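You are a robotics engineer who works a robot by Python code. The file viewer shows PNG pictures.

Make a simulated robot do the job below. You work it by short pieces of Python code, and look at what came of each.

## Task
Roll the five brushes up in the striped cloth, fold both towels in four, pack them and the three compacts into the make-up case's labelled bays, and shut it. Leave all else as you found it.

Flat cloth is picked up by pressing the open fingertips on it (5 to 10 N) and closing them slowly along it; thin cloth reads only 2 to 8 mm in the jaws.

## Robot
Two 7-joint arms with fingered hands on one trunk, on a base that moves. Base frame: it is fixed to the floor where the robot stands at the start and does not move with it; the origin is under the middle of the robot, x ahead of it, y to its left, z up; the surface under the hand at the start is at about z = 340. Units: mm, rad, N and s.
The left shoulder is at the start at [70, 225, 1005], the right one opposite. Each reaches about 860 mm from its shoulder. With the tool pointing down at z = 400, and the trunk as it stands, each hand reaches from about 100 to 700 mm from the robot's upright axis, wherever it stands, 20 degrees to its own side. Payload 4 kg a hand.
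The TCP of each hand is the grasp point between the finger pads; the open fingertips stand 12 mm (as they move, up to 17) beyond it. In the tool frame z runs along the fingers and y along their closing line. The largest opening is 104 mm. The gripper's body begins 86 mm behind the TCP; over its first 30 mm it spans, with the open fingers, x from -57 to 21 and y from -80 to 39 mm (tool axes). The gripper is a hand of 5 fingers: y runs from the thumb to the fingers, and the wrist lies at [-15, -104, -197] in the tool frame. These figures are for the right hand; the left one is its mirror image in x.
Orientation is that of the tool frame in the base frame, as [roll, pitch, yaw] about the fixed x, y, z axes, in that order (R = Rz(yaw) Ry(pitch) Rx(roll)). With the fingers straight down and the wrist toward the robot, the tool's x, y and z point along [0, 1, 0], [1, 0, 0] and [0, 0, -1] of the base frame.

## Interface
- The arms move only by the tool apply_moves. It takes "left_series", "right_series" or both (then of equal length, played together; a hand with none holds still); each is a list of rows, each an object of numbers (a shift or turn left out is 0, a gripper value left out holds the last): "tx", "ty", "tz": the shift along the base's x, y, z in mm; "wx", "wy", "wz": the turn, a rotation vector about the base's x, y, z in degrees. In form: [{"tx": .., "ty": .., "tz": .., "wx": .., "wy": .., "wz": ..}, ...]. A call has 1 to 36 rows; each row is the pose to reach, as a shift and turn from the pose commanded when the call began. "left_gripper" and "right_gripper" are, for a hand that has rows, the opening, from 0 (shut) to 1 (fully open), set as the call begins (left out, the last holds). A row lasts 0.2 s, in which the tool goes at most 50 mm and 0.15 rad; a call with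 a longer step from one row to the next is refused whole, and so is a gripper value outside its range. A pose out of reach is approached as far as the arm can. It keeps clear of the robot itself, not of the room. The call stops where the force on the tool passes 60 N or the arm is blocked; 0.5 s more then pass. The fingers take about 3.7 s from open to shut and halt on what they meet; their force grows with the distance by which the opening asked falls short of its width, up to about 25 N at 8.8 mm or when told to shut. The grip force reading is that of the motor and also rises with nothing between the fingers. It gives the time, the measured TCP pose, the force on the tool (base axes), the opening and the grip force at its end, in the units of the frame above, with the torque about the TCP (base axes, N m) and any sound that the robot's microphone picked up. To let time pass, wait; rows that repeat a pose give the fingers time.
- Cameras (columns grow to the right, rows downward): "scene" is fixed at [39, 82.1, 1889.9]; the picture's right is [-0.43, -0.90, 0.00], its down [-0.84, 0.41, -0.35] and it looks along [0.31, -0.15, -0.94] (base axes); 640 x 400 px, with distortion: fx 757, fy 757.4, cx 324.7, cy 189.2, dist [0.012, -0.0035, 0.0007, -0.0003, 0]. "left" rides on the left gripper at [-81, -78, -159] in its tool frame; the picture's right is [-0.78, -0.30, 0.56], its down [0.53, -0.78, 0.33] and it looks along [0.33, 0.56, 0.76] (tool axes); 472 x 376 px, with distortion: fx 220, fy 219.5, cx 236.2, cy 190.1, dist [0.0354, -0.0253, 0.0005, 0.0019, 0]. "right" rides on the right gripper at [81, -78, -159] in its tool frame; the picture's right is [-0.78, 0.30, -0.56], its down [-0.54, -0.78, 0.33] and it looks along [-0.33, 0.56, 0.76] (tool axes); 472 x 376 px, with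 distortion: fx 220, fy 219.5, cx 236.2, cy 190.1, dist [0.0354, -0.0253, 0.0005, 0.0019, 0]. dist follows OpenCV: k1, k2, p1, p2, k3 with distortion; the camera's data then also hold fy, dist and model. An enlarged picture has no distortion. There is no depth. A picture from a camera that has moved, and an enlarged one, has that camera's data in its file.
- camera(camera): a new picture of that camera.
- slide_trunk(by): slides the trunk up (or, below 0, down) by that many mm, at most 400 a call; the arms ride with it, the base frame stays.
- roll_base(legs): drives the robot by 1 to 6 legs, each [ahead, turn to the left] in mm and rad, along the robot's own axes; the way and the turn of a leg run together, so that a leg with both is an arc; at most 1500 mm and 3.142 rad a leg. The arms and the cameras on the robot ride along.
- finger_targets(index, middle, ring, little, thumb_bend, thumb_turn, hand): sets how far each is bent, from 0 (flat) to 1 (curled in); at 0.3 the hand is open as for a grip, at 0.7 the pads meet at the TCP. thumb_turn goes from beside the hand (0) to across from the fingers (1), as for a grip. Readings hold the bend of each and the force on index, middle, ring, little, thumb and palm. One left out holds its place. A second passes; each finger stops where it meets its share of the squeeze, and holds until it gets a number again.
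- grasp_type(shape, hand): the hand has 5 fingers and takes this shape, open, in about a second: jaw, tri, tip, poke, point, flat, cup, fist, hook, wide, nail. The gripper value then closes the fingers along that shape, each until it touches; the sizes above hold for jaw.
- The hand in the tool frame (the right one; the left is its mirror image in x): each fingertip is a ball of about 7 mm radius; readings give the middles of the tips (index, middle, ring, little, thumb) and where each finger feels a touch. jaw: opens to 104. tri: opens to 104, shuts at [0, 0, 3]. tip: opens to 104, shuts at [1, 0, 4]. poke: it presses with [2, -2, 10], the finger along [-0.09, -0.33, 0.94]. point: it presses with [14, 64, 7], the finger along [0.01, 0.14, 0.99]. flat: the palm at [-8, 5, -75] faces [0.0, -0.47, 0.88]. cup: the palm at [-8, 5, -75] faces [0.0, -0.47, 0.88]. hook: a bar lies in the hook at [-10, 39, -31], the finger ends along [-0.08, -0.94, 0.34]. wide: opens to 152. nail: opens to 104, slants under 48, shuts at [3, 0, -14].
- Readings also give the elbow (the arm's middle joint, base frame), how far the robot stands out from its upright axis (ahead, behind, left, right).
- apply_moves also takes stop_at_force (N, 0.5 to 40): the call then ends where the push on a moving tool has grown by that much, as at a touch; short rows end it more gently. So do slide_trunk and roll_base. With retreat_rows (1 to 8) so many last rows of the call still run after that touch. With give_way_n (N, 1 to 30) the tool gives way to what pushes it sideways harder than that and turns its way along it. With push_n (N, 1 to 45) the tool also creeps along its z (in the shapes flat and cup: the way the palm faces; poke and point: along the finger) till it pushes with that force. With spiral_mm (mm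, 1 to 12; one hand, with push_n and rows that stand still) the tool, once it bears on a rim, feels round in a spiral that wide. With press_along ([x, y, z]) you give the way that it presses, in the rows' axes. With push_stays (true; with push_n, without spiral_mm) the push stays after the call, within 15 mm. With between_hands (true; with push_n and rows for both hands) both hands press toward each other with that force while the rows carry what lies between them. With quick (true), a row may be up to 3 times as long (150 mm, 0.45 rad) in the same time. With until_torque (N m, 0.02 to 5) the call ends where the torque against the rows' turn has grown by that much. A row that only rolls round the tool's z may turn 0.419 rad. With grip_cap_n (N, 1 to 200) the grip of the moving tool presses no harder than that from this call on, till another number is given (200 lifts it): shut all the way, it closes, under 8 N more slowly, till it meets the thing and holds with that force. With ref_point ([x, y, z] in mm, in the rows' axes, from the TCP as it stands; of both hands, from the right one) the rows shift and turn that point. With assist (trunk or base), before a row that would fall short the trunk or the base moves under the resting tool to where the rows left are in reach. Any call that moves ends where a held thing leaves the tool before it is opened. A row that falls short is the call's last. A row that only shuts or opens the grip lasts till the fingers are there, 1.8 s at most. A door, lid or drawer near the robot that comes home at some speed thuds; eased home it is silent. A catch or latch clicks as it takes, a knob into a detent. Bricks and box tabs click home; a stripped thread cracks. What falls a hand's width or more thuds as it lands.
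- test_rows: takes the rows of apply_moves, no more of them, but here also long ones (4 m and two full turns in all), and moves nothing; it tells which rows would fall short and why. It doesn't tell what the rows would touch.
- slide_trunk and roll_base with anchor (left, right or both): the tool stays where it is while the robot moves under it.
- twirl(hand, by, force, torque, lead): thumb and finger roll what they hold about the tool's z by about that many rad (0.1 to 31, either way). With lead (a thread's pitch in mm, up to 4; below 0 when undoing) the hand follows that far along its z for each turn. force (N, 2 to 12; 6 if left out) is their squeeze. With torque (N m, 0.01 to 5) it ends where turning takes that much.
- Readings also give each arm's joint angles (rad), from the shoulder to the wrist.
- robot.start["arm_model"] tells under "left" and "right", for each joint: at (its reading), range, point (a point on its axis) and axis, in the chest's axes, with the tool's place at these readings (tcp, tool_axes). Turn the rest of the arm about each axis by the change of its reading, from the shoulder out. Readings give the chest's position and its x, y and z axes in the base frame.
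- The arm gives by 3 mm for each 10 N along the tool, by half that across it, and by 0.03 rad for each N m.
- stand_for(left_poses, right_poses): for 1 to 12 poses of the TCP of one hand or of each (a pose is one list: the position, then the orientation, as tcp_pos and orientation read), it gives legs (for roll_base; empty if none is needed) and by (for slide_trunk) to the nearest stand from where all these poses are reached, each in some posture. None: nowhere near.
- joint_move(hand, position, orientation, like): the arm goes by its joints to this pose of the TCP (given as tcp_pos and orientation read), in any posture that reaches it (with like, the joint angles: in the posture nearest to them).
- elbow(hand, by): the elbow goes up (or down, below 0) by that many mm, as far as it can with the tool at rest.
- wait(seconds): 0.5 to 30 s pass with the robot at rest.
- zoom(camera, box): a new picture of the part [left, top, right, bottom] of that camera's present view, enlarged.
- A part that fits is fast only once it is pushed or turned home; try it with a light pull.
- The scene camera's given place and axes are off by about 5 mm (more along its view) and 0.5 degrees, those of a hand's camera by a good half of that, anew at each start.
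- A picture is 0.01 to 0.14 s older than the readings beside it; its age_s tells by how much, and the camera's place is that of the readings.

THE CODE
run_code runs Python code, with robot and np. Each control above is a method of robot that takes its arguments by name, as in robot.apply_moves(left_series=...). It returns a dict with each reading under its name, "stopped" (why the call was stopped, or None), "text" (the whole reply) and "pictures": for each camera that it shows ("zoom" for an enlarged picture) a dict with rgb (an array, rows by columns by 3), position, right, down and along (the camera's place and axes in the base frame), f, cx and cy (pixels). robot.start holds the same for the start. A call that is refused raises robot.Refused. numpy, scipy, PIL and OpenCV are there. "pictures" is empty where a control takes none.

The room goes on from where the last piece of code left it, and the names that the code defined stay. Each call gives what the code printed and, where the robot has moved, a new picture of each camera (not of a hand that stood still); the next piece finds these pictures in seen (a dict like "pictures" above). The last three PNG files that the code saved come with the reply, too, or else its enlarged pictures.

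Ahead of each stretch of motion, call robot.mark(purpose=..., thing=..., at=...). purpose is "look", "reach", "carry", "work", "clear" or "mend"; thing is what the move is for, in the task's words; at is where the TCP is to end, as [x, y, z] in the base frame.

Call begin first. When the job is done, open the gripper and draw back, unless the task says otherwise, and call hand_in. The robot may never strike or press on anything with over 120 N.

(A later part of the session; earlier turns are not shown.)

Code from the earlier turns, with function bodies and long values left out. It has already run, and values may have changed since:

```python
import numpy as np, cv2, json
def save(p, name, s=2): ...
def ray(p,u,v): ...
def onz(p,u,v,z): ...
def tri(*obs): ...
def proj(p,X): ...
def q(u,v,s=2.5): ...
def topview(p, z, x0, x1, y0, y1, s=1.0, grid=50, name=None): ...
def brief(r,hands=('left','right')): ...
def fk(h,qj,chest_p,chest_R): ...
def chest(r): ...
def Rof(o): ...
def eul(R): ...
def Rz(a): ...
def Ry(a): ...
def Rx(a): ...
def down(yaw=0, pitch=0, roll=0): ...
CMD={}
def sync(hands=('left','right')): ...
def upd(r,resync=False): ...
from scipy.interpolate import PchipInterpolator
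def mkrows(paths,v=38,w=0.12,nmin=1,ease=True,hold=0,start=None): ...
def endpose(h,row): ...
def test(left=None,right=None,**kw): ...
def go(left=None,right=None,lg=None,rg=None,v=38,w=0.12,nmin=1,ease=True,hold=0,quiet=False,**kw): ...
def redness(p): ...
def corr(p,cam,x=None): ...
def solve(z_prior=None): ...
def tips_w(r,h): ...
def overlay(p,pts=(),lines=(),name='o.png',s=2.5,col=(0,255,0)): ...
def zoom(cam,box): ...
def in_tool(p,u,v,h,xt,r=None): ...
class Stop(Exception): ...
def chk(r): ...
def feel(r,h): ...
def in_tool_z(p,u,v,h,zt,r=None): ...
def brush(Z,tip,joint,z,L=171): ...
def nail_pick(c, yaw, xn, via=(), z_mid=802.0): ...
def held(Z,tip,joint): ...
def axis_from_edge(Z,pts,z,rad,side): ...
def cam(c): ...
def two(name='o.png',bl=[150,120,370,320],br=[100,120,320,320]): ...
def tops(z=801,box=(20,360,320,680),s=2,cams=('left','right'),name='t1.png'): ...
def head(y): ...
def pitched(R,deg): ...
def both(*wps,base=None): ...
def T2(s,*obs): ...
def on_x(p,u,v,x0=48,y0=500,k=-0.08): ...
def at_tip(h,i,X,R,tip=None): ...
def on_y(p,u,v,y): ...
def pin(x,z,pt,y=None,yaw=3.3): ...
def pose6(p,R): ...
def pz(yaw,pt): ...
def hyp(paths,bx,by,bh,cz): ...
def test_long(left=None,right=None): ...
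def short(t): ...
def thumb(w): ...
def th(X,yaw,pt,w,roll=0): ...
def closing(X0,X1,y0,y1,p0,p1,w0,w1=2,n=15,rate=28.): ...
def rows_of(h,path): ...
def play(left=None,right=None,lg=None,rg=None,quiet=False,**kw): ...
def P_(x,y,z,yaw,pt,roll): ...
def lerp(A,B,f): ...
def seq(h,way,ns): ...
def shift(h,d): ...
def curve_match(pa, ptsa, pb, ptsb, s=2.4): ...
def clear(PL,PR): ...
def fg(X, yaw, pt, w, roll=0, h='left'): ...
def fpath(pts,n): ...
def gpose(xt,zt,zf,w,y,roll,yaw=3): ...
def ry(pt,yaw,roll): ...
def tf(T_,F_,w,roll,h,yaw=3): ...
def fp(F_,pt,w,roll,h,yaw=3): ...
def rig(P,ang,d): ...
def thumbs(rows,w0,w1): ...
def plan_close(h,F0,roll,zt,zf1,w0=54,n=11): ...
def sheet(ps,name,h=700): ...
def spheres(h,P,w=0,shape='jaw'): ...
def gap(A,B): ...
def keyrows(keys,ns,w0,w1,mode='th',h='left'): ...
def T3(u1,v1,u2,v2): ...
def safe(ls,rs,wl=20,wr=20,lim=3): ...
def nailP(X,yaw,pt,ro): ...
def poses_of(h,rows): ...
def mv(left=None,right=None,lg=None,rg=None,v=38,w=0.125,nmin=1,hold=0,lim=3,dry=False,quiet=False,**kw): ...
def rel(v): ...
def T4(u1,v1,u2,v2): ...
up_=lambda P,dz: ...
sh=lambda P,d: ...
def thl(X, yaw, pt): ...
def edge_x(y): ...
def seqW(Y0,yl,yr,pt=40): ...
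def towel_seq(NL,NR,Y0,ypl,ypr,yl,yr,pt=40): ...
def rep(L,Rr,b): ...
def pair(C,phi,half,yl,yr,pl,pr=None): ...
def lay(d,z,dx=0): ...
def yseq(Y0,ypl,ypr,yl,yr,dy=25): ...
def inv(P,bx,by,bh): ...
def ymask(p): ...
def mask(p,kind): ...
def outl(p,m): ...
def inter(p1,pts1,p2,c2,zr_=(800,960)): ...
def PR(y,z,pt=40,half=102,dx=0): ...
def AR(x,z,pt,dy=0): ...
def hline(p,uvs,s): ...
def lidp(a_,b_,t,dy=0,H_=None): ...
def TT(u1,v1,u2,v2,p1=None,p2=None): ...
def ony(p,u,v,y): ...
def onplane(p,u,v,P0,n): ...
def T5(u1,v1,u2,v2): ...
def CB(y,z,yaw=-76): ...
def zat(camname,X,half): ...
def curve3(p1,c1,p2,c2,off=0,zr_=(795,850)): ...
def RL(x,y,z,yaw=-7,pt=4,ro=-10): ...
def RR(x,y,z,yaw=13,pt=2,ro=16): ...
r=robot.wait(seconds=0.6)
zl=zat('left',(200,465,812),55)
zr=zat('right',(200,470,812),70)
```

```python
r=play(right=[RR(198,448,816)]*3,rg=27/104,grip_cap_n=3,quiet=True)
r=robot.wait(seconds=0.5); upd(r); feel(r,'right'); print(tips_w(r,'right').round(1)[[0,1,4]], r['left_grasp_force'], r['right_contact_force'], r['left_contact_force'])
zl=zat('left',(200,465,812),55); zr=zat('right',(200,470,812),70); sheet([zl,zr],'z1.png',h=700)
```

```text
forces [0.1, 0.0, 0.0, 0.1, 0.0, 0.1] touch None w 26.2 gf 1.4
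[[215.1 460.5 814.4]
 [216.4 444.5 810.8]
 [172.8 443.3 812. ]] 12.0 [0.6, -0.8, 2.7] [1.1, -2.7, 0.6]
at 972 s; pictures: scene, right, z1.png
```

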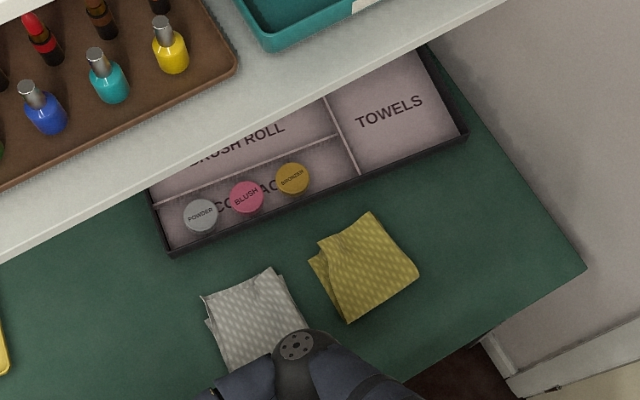

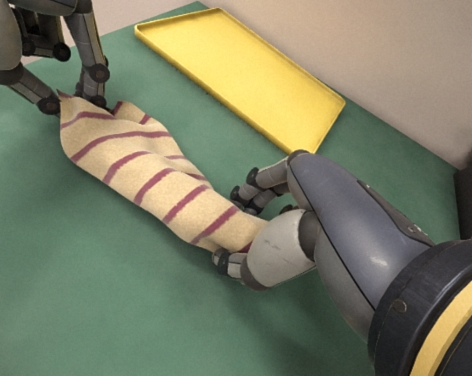

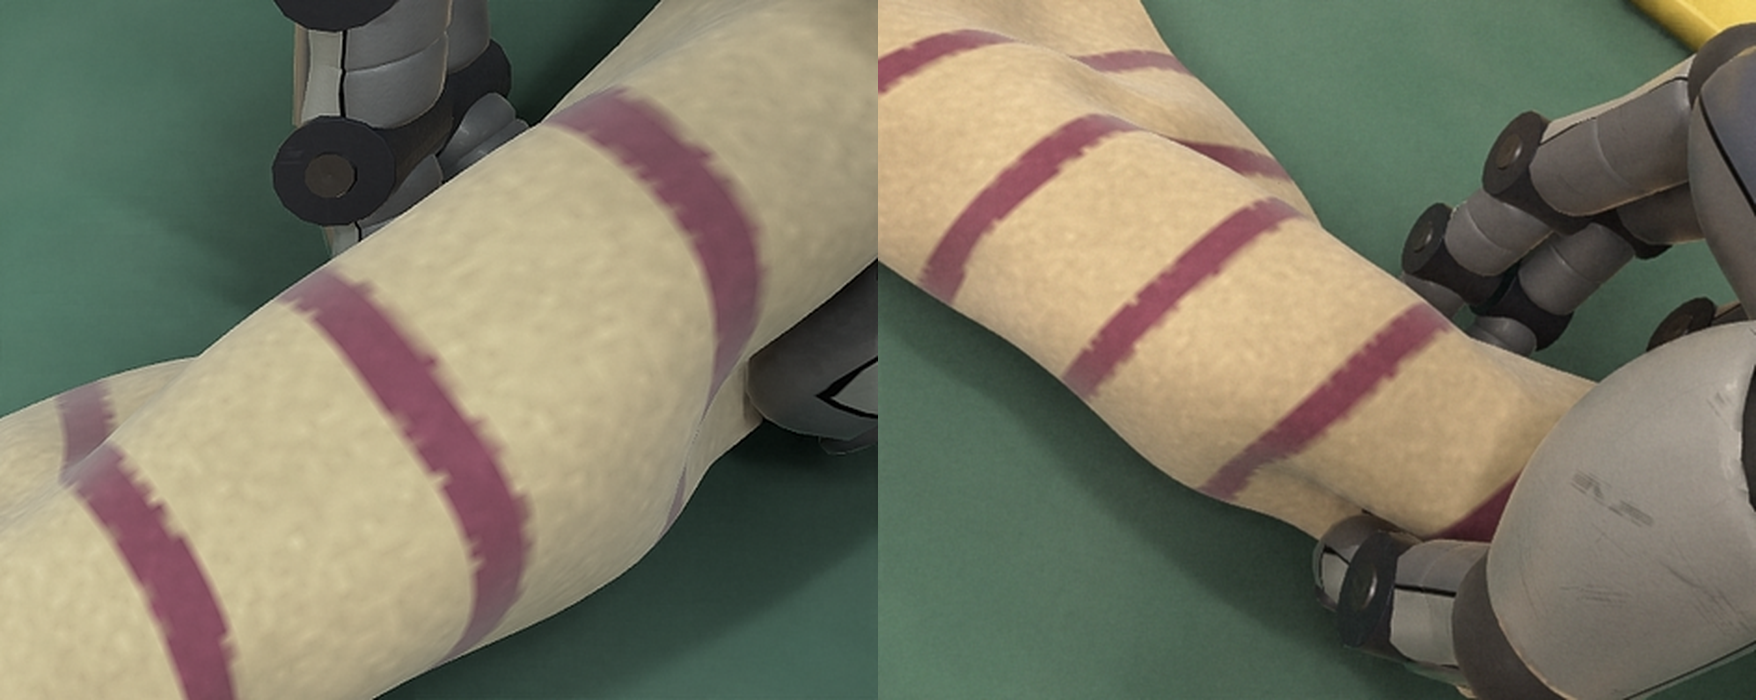

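```python
r=play(right=[RR(198,448,816)]*3,rg=19/104,grip_cap_n=2.5,quiet=True)
r=robot.wait(seconds=0.5); upd(r); feel(r,'right'); print(tips_w(r,'right').round(1)[[0,1,4]], r['left_grasp_force'], r['right_contact_force'], r['left_contact_force'])
zl=zat('left',(200,465,812),55); zr=zat('right',(200,470,812),70); sheet([zl,zr],'z1.png',h=700)
```

```text
forces [0.0, 0.1, 0.0, 0.0, 0.0, 0.0] touch None w 27.5 gf 2.8
[[214.7 461.7 815.7]
 [214.9 444.1 810.9]
 [172.8 444.  812. ]] 11.9 [0.5, -0.9, 2.5] [1.2, -2.5, 0.6]
at 974 s; pictures: scene, z1.png
```

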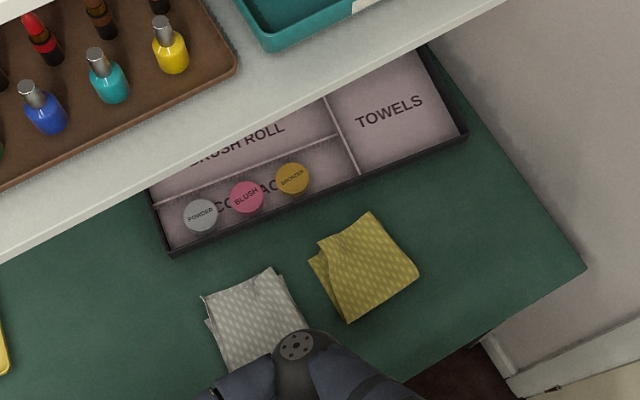

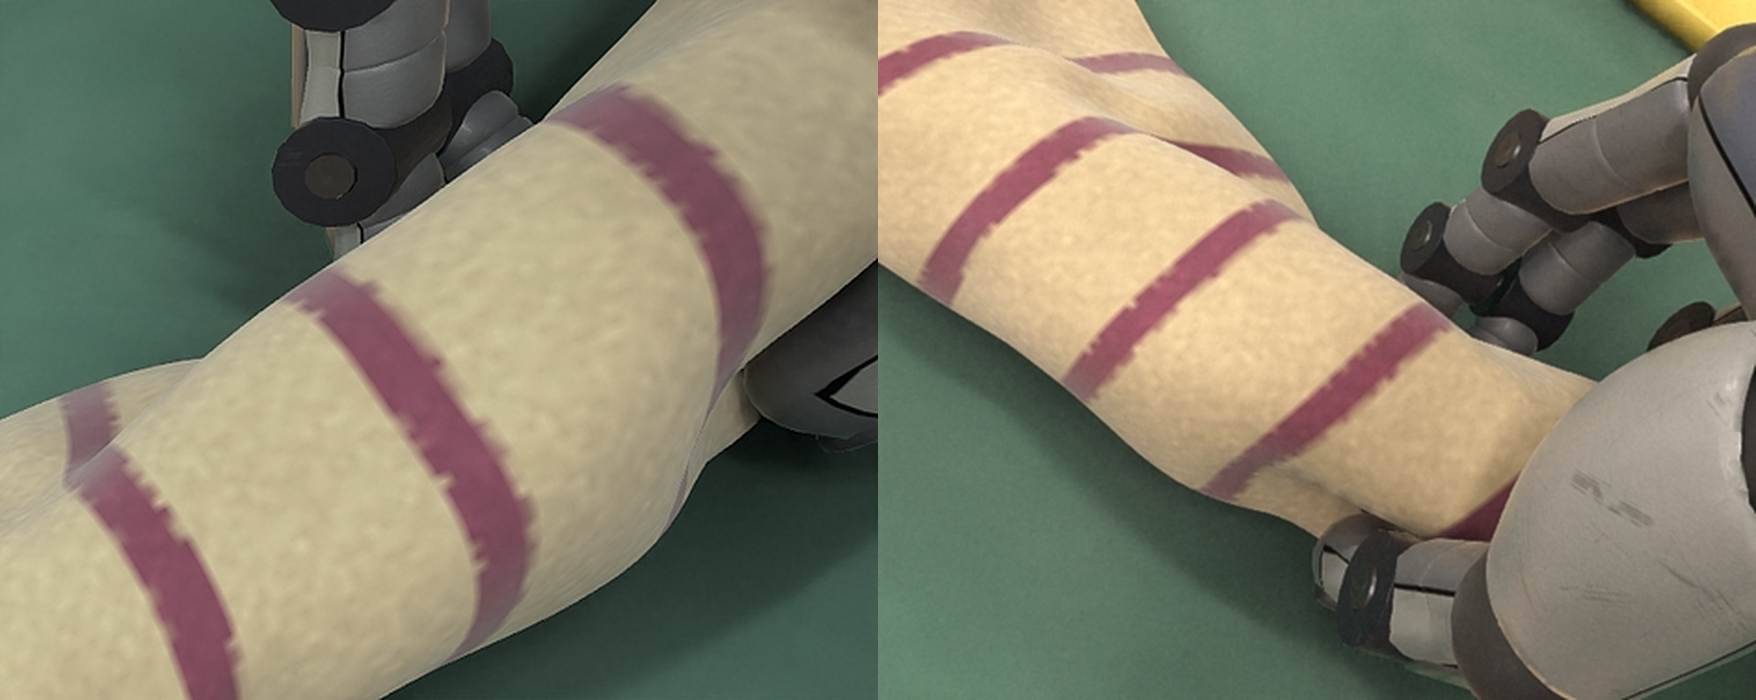

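```python
robot.mark(purpose='carry',thing='brush roll',at=[519,-75,818])
Lp=[RL(203,627-2*f,816+30*f) for f in (0.08,0.22,0.4,0.6,0.8,0.93,1)]
Rp=[RR(198,448,816+24*f) for f in (0.08,0.22,0.4,0.6,0.8,0.93,1)]
r=play(left=Lp,right=Rp); feel(r,'left'); feel(r,'right')
a=cam('left'); c=cam('right'); s=sheet([a,c],'z1.png')[0][0]
zl=zat('left',(200,520,825),120); zr=zat('right',(200,530,825),120); sheet([zl,zr],'z2.png',h=700)
```

```text
t 976.0 stopped: None | base [-165.6, 165.9, -0.016] chest [-167.0, 167.4, 1185.6]
  left pos [202.9, 625.2, 845.5] ori [3.076, 0.176, 1.446] F [0.9, -1.8, -1.5] w 3.7 gf 11.8 elbow [-217.0, 667.0, 1050.0]
  right pos [198.1, 448.1, 839.0] ori [3.107, -0.277, 1.8] F [-0.3, -0.4, -1.1] w 20.5 gf 2.5 elbow [148.0, 50.0, 995.0]
  forces [0.0, 0.1, 0.0, 0.0, 0.0, 0.1] touch None w 3.7 gf 11.8
  forces [0.0, 0.1, 0.0, 0.0, 0.0, 0.0] touch None w 20.5 gf 2.5
at 977 s; pictures: scene, right, left, z1.png, z2.png
```

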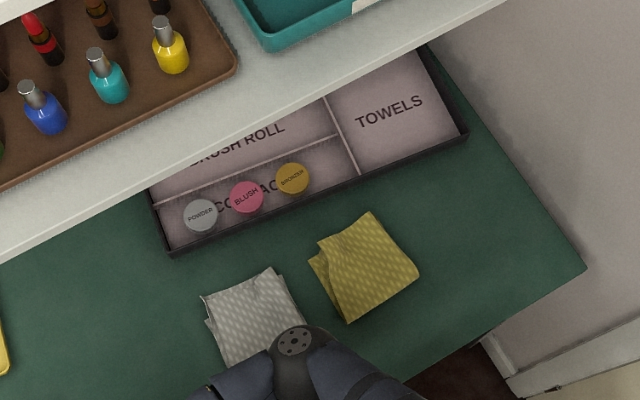

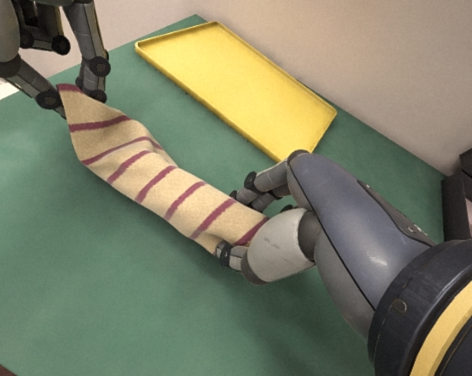

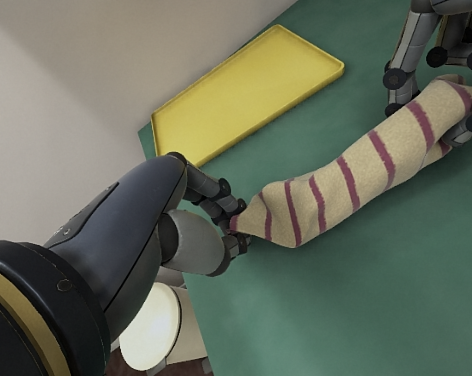

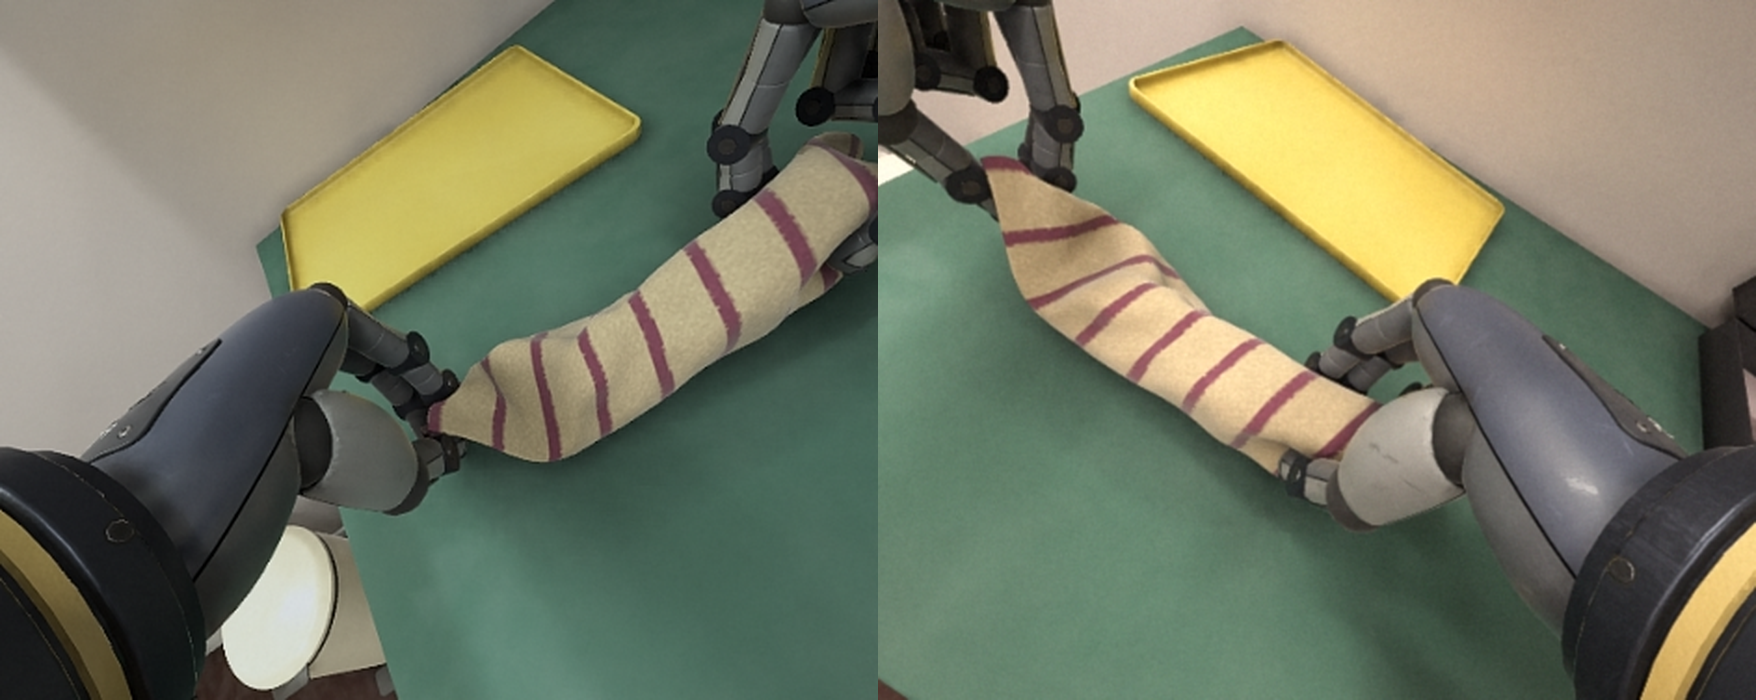

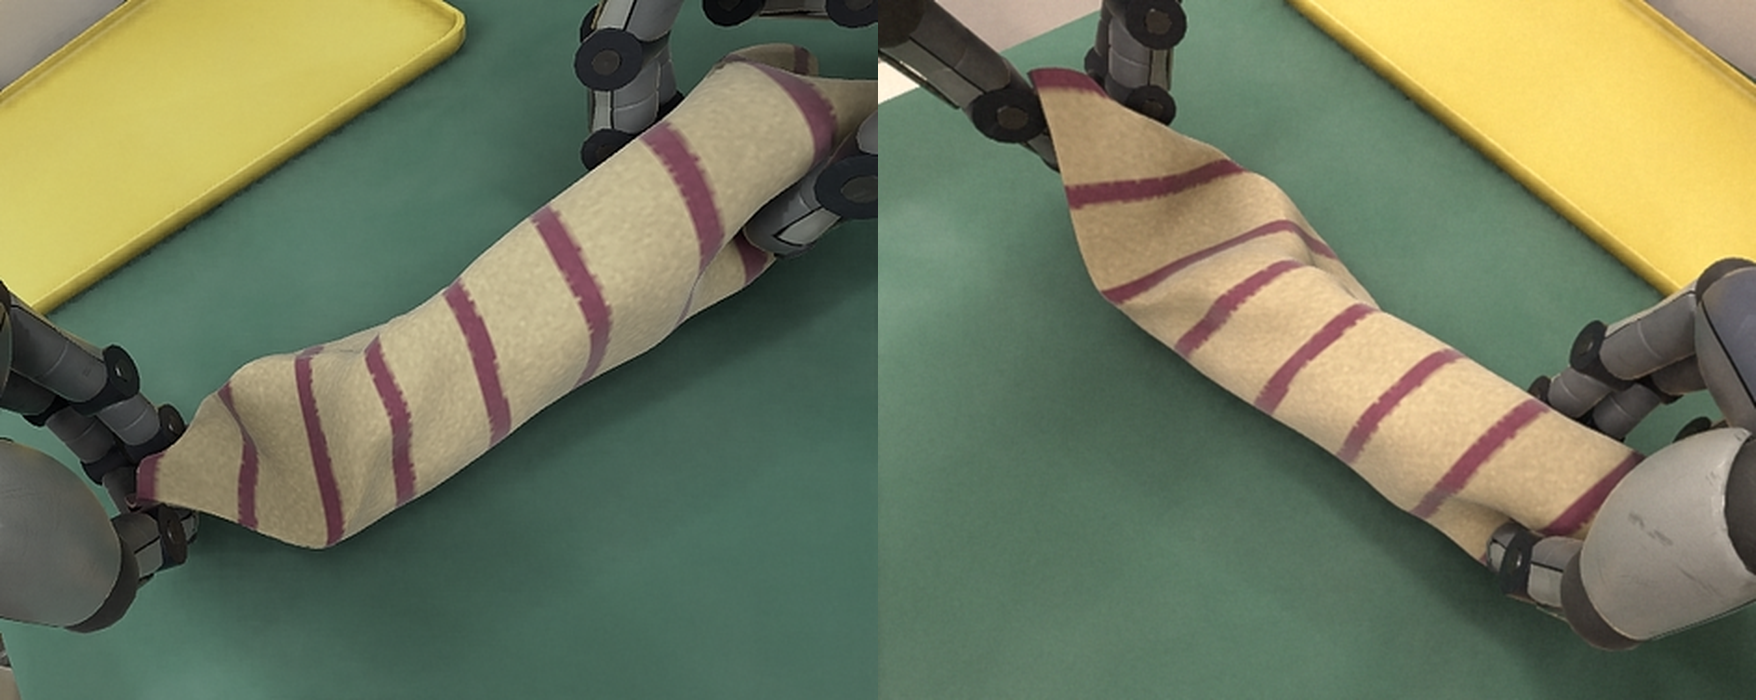

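```python
print('near sil',[TT(*p) for p in ((248,527,1068,198),(330,545,1108,297),(405,505,1182,350),(500,443,1265,410),(590,380,1345,458),(680,322,1418,516))])
print('top',[TT(*p) for p in ((225,390,1238,166),(303,360,1285,227),(375,345,1295,265),(455,288,1370,310),(540,215,1450,356),(655,132,1535,405))])
print(tips_w(r,'left').round(1)[[0,1,4]],tips_w(r,'right').round(1)[[0,1,4]])
```

```text
near sil [(array([181.7, 603.8, 846. ]), [0.8, 0.8]), (array([174. , 588.2, 822. ]), [0.9, 0.9]), (array([175.2, 563.1, 816.9]), [1.6, 1.6]), (array([175.3, 530.7, 818.3]), [1.0, 1.0]), (array([176.1, 501.6, 822.3]), [1.1, 1.1]), (array([176. , 473.6, 822.1]), [0.1, 0.1])]
top [(array([228.2, 589.4, 840.9]), [0.7, 0.7]), (array([221.4, 563.5, 839.6]), [0.2, 0.2]), (array([205.6, 545.8, 849.9]), [0.1, 0.1]), (array([206.2, 519.5, 852.2]), [0.3, 0.3]), (array([207. , 492.1, 857.2]), [0.5, 0.5]), (array([203.2, 464.1, 867.1]), [0.1, 0.1])]
[[209.  615.4 844.3]
 [210.6 632.9 841.7]
 [197.  626.  844. ]] [[211.8 460.7 837.7]
 [213.5 443.3 833.7]
 [178.1 445.3 835.7]]
at 977 s; pictures: none, as the robot has not moved
```

```python
fs=(0.06,0.18,0.34,0.52,0.7,0.85,0.95,1)
Lp=[RL(203+4*f,625-6*f,846+54*f) for f in fs]
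Rp=[RR(198+4*f,448-6*f,840+48*f) for f in fs]
r=play(left=Lp,right=Rp); feel(r,'left'); feel(r,'right')
a=cam('left'); c=cam('right'); s=sheet([a,c],'z1.png')[0][0]
zl=zat('left',(205,515,870),125); zr=zat('right',(205,525,870),125); sheet([zl,zr],'z2.png',h=700)
```

```text
t 980.8 stopped: None | base [-165.6, 165.9, -0.016] chest [-166.9, 167.3, 1184.8]
  left pos [206.8, 619.2, 899.4] ori [3.076, 0.176, 1.446] F [0.5, -3.5, -0.8] w 3.7 gf 11.7 elbow [-212.0, 668.0, 1047.0]
  right pos [202.4, 442.7, 887.5] ori [3.109, -0.279, 1.8] F [-1.2, 0.5, -0.6] w 15.4 gf 0.3 elbow [161.0, 50.0, 1014.0]
  forces [0.0, 0.1, 0.0, 0.0, 0.0, 0.0] touch None w 3.7 gf 11.7
  forces [0.0, 0.0, 0.0, 0.0, 0.0, 0.0] touch None w 15.4 gf 0.3
at 981 s; pictures: scene, right, left, z1.png, z2.png
```

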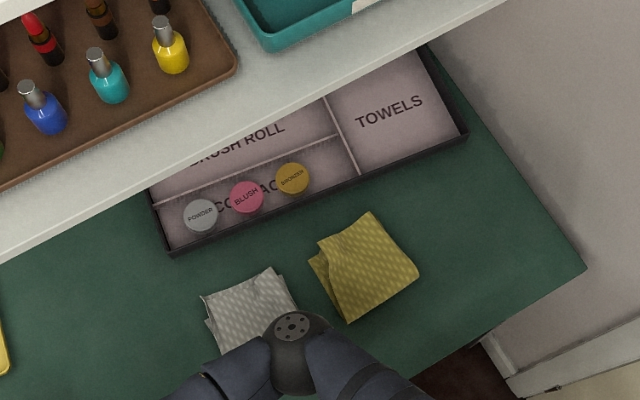

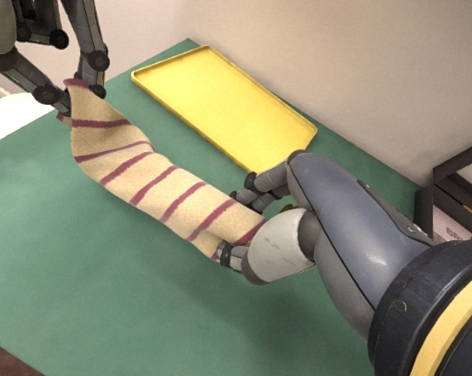

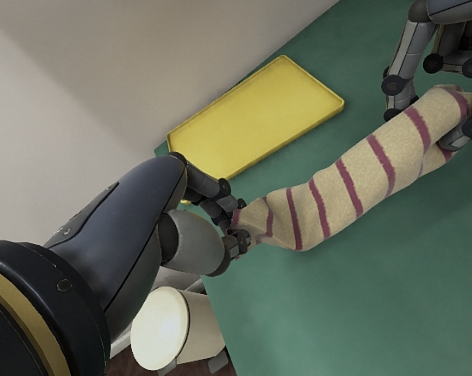

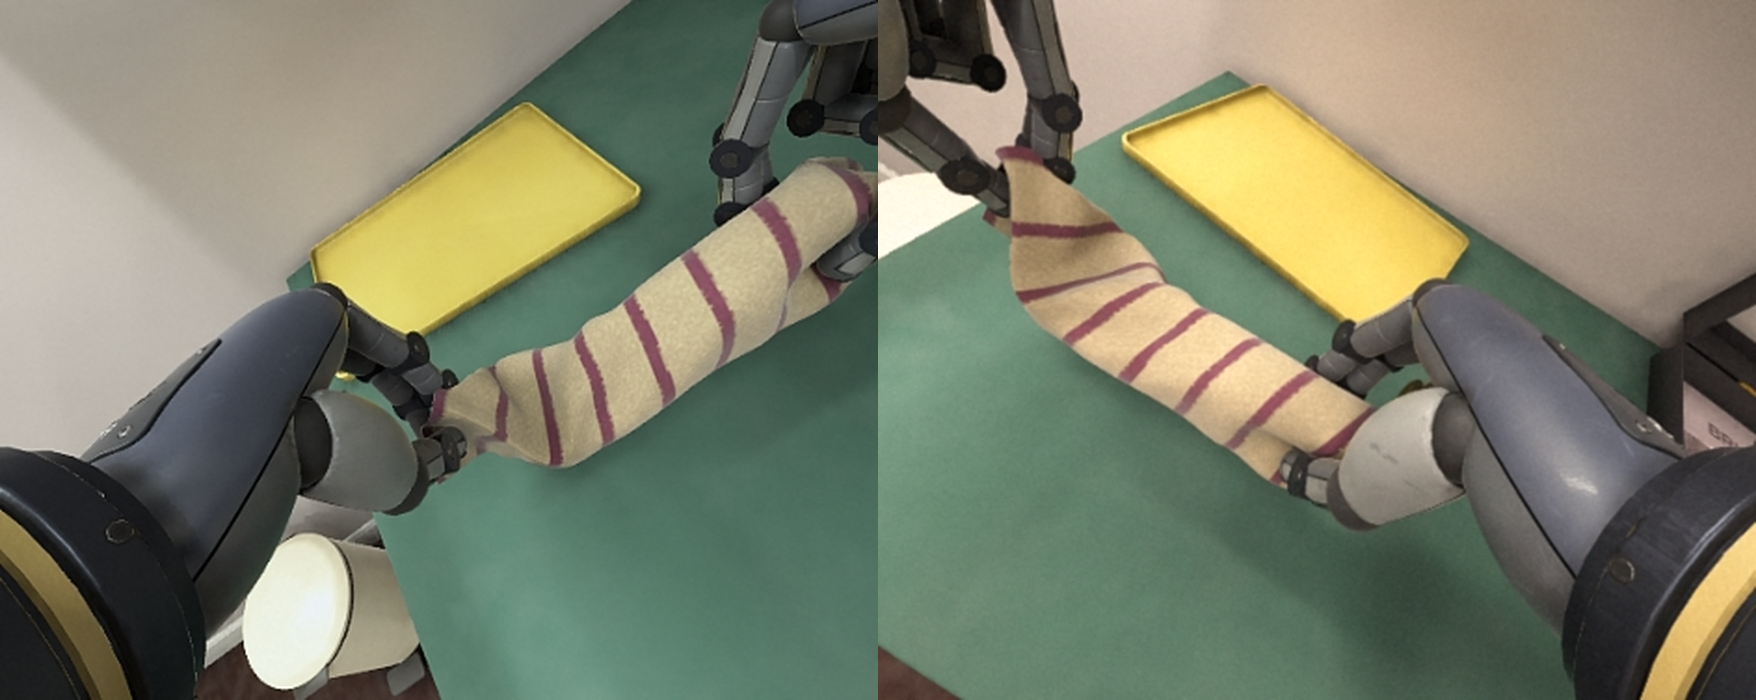

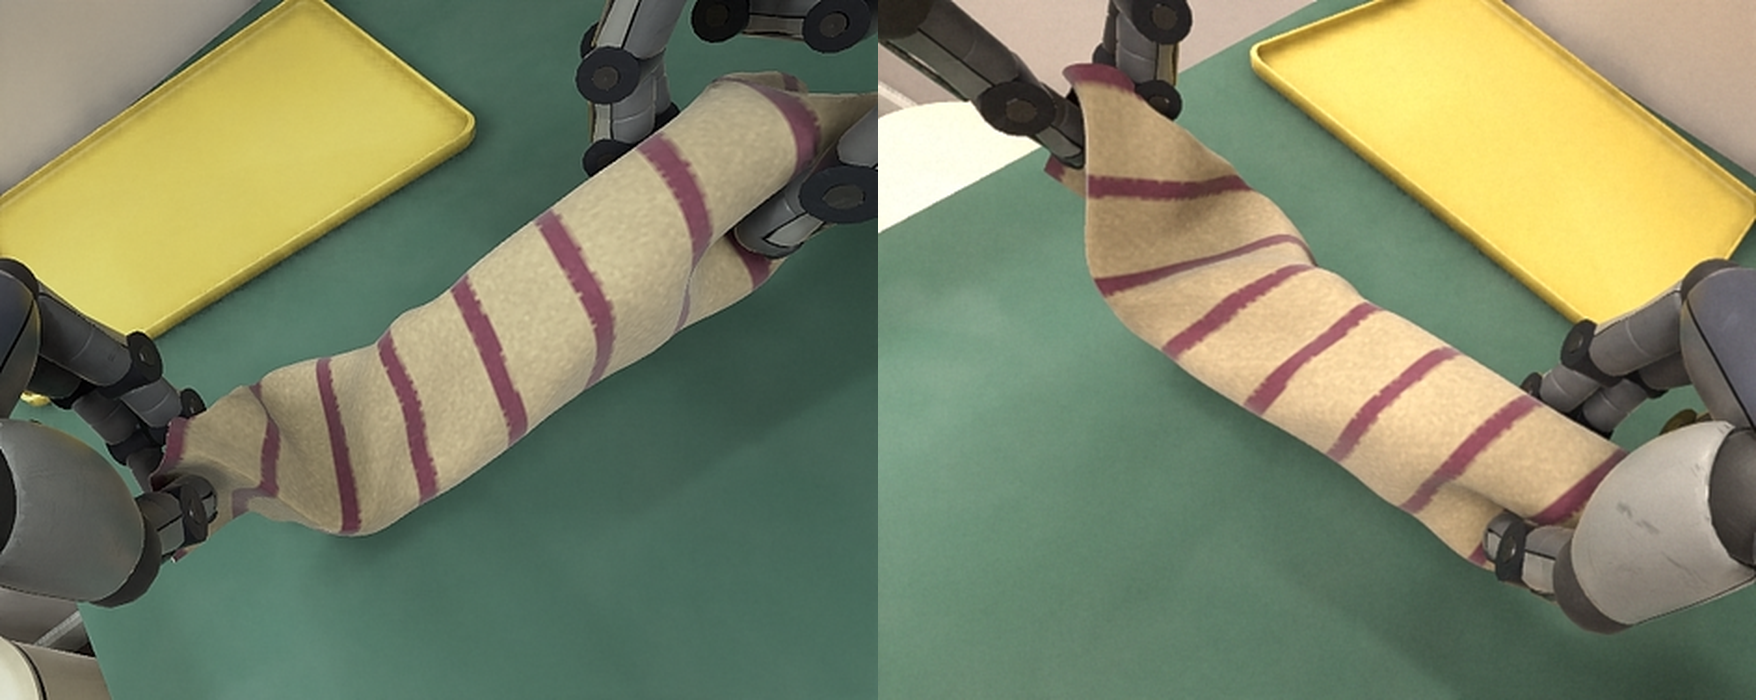

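```python
print('near sil',[TT(*p) for p in ((350,530,1105,290),(428,497,1172,352),(518,437,1255,410),(598,380,1338,456),(682,325,1410,510))])
r=play(right=[CMD['right']]*2,rg=13/104,grip_cap_n=1.6,quiet=True); feel(r,'right'); feel(r,'left'); print(tips_w(r,'right').round(1)[[0,1,4]])
zl=zat('left',(205,515,870),125); zr=zat('right',(205,525,870),125); sheet([zl,zr],'z2.png',h=700)
```

```text
near sil [(array([174.7, 581.8, 878.3]), [0.8, 0.8]), (array([173.4, 556.6, 871.8]), [1.0, 1.0]), (array([174.1, 525. , 872.8]), [0.4, 0.4]), (array([177.1, 496.5, 872.3]), [1.0, 1.0]), (array([177.5, 468.7, 872. ]), [0.3, 0.3])]
  forces [0.1, 0.0, 0.0, 0.1, 0.1, 0.0] touch None w 15.4 gf 1.4
  forces [0.0, 0.1, 0.0, 0.0, 0.1, 0.0] touch None w 3.7 gf 11.7
[[213.  455.2 886.6]
 [214.2 437.1 882.7]
 [185.  440.3 884.4]]
at 982 s; pictures: scene, z2.png
```

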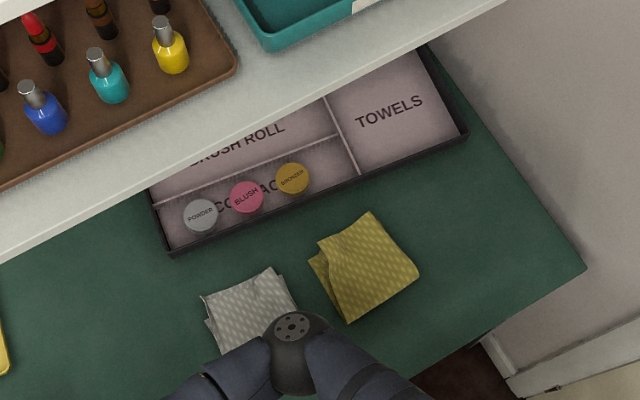

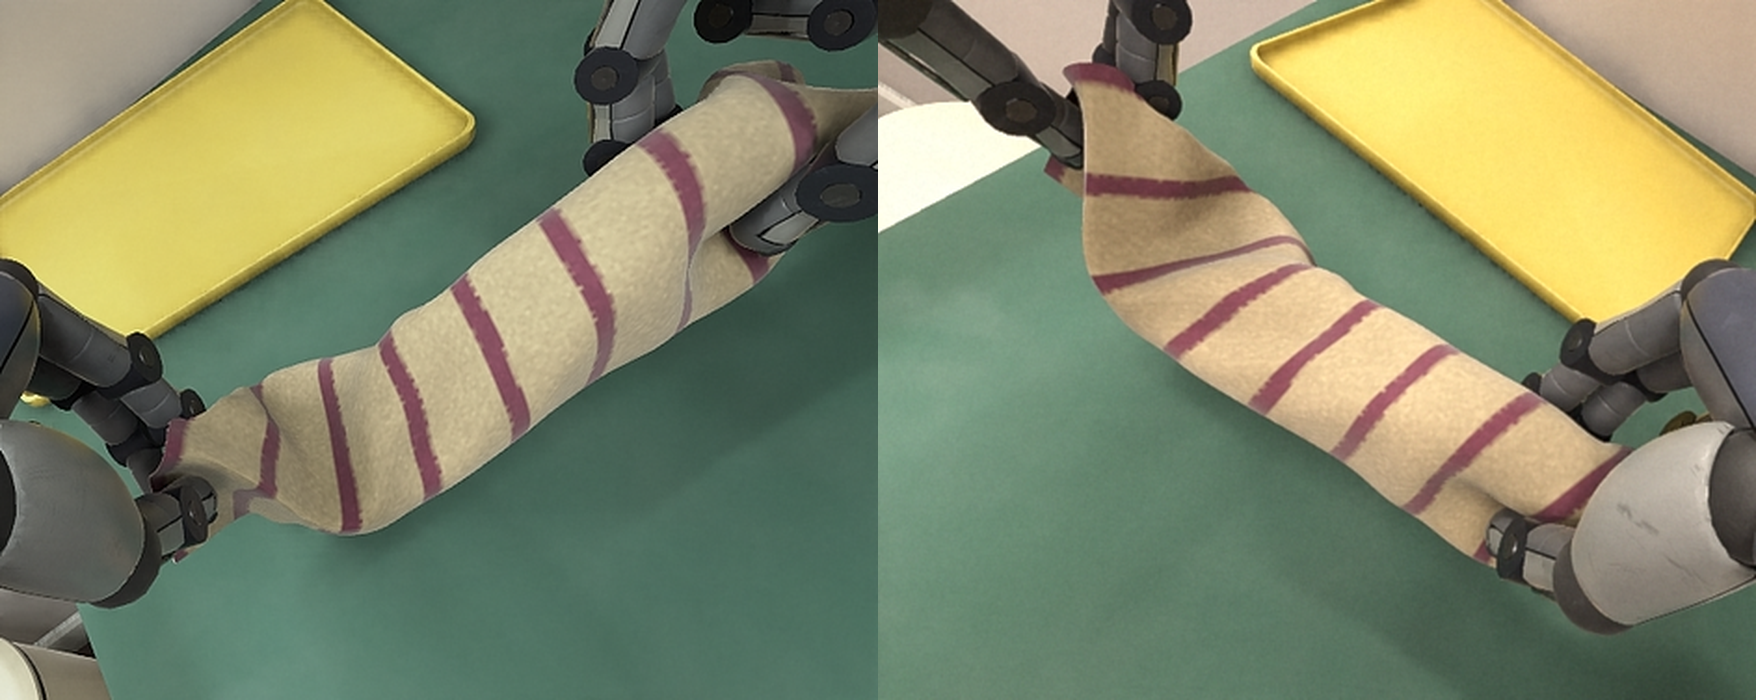

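```python
def smooth(pts,n):
    pts=np.array(pts,float); t=np.r_[0,np.cumsum(np.linalg.norm(np.diff(pts,axis=0),axis=1))]
    f=PchipInterpolator(t,pts); u=(np.arange(n)+1)/n; ramp=0.28
    vel=np.clip(np.minimum(u-0.5/n,1-u+0.5/n)/ramp,0,1); vel=np.sin(vel*np.pi/2)**1.3
    return f(np.cumsum(vel)/vel.sum()*t[-1])
C=smooth([(202,442,888),(300,335,899),(440,130,901),(505,-25,897),(517,-77,886)],27)
d0=CMD['left'][0]-CMD['right'][0]; print(d0, np.linalg.norm(np.diff(C,axis=0),axis=1).round(0))
Rp=[RR(*p) for p in C]; Lp=[RL(*(p+d0+np.array([1.5,-1,0])*min(1,i/6))) for i,p in enumerate(C)]
t=test_long(left=Lp,right=Rp); print(t); assert 'every row' in t
r=play(left=Lp,right=Rp); feel(r,'left'); feel(r,'right')
a=cam('left'); c=cam('right'); s=sheet([a,c],'z1.png')[0][0]
zl=zat('left',(520,0,860),130); zr=zat('right',(520,10,860),130); sheet([zl,zr],'z2.png',h=700)
```

```text
[  5. 177.  12.] [ 6. 12. 18. 23. 26. 29. 30. 30. 30. 30. 30. 30. 30. 30. 29. 29. 30. 30.
 30. 29. 26. 22. 18. 12.  6.  2.]
every row is in reach
t 988.7 stopped: None | base [-165.6, 165.9, -0.016] chest [-166.8, 166.7, 1184.8]
  left pos [523.5, 98.6, 897.1] ori [3.072, 0.174, 1.445] F [-0.3, -1.2, -2.0] w 3.7 gf 11.6 elbow [190.0, 368.0, 1018.0]
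  right pos [516.8, -77.0, 885.2] ori [3.109, -0.279, 1.8] F [-1.0, 0.5, 0.6] w 15.2 gf 1.9 elbow [132.0, -272.0, 1084.0]
  forces [0.0, 0.0, 0.1, 0.1, 0.0, 0.0] touch None w 3.7 gf 11.6
  forces [0.0, 0.0, 0.0, 0.1, 0.0, 0.0] touch None w 15.2 gf 1.9
at 990 s; pictures: scene, right, left, z1.png, z2.png
```

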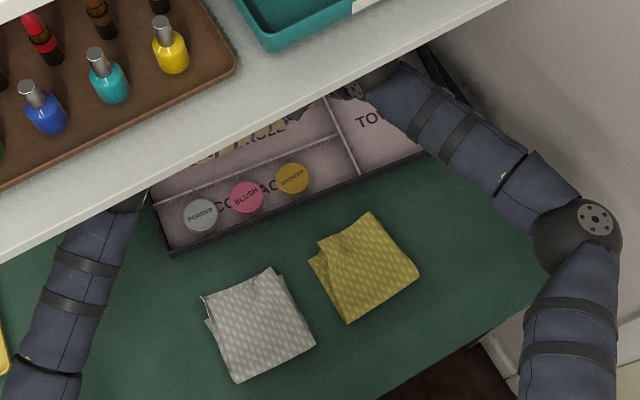

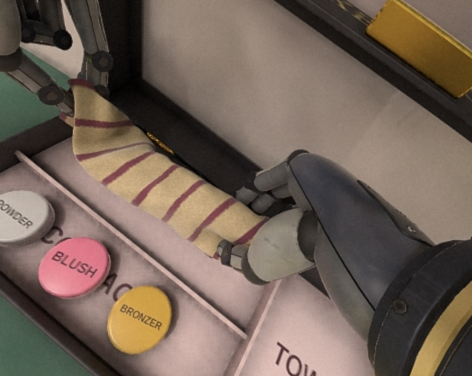

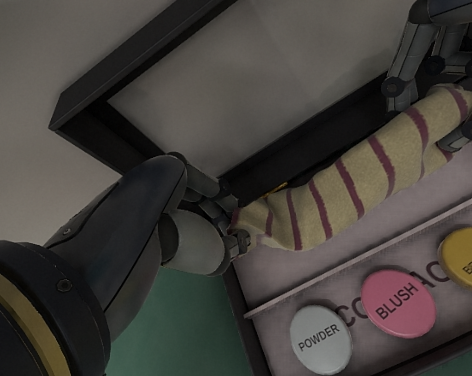

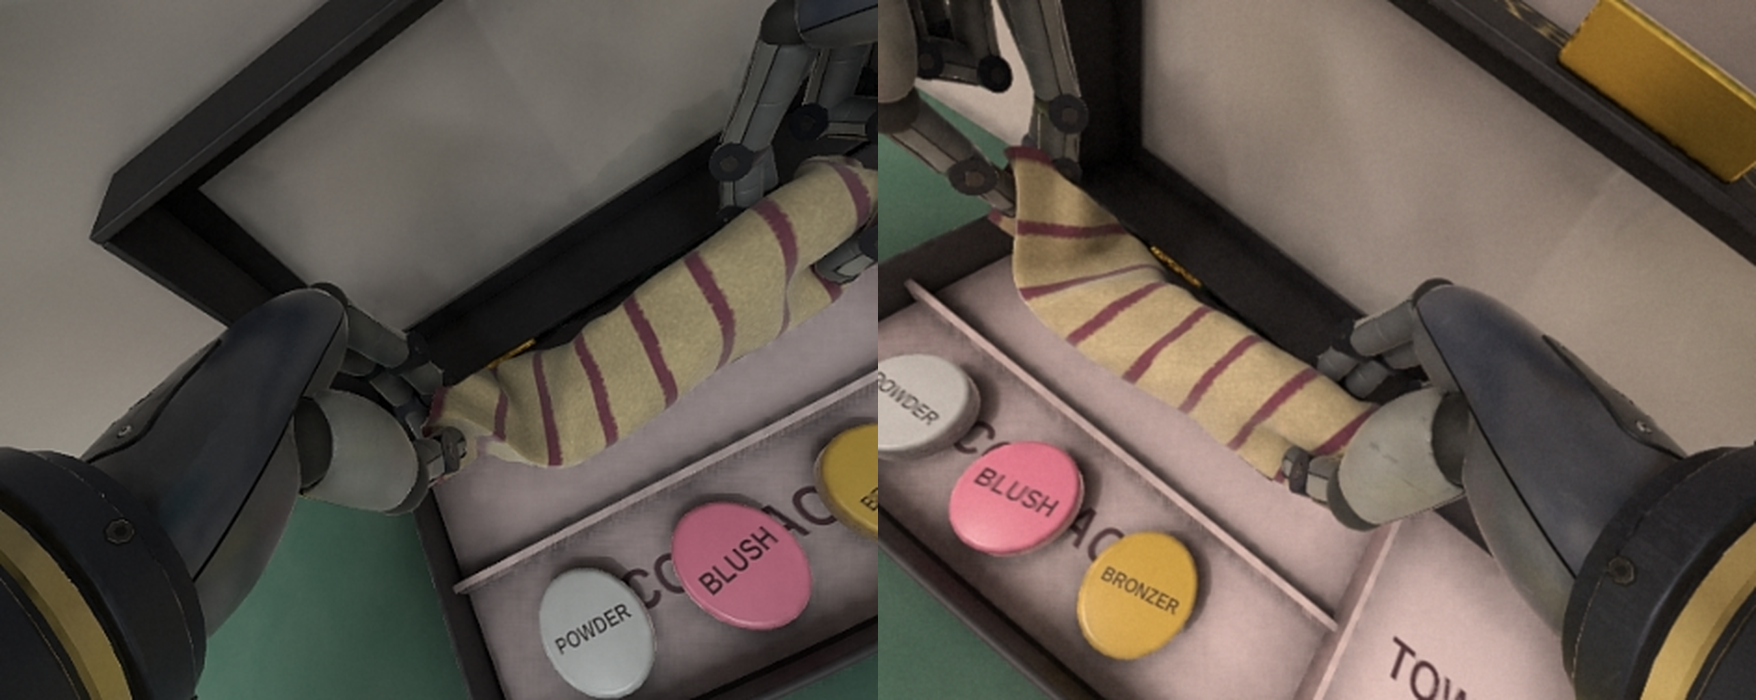

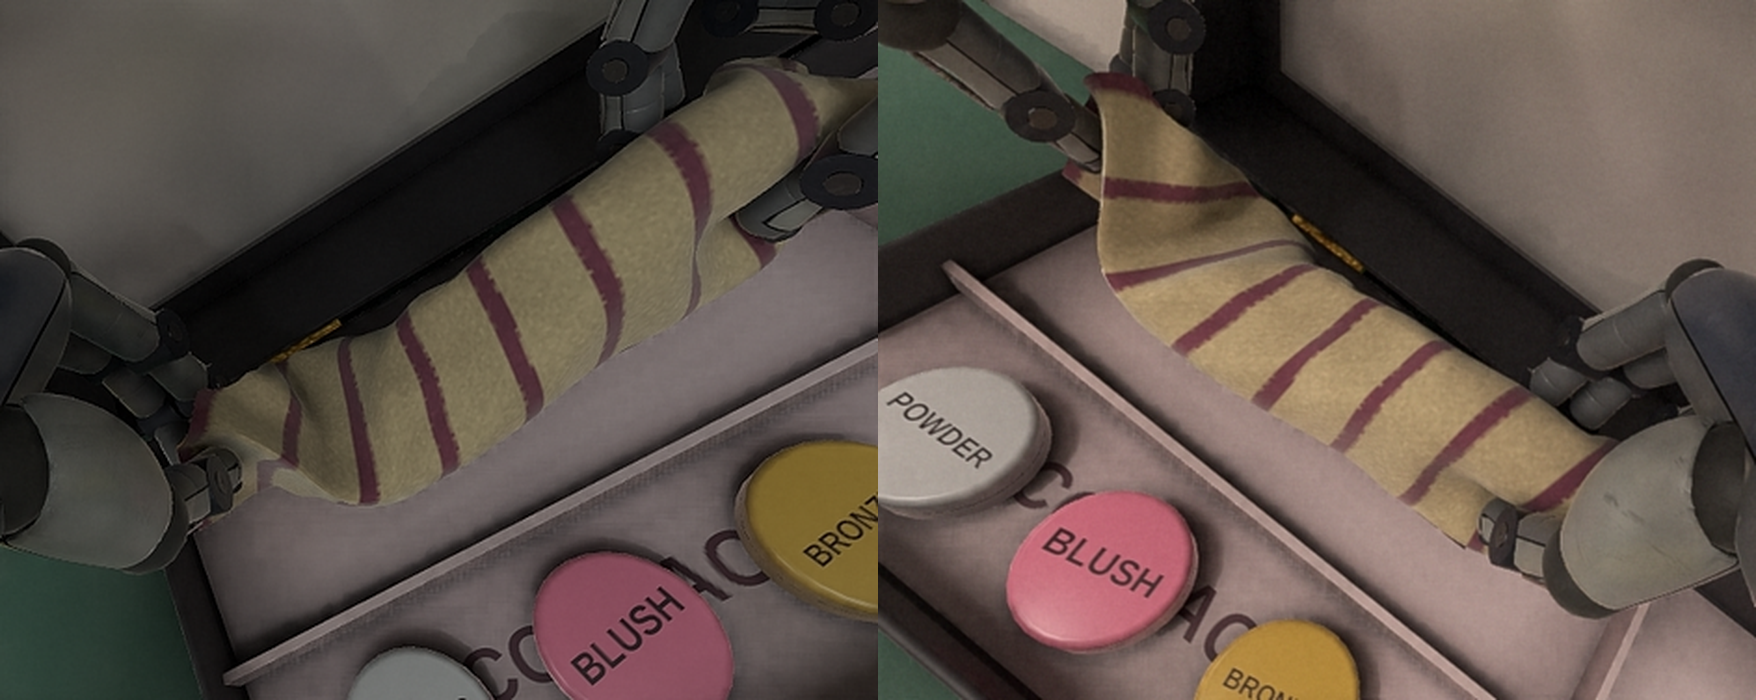

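```python
PR_=[(515,-77,878),(512,-77,866),(511,-77,855),(513,-77,845),(516,-77,837),(518.5,-77,832),(520,-77,828.5)]
PL_=[(521.5,99,889),(518.5,99,876),(517.5,99,864),(519.5,99,853),(522.5,99,844),(525,99,838),(526.5,99,833)]
r=play(left=[RL(*p) for p in PL_],right=[RR(*p) for p in PR_],stop_at_force=6); feel(r,'left'); feel(r,'right')
a=cam('left'); c=cam('right'); s=sheet([a,c],'z1.png')[0][0]
zl=zat('left',(520,0,820),130); zr=zat('right',(520,10,820),130); sheet([zl,zr],'z2.png',h=700)
```

```text
t 993.1 stopped: stopped in row 7 (right hand): the force on the tool changed by as much as was asked; the commanded pose now lies on the row's line, as far along as the tool got | base [-165.6, 165.9, -0.016] chest [-167.2, 166.7, 1184.5]
  left pos [524.9, 98.6, 836.9] ori [3.071, 0.174, 1.445] F [-0.2, -2.5, -1.0] w 3.7 gf 11.6 elbow [179.0, 363.0, 1001.0]
  right pos [517.9, -75.5, 832.3] ori [3.109, -0.277, 1.8] F [-1.4, -0.2, 0.7] w 15.2 gf 1.8 elbow [133.0, -260.0, 1065.0]
  forces [0.1, 0.0, 0.0, 0.0, 0.0, 0.0] touch None w 3.7 gf 11.6
  forces [0.0, 0.1, 0.0, 0.0, 0.1, 0.1] touch None w 15.2 gf 1.8
at 994 s; pictures: scene, right, left, z1.png, z2.png
```

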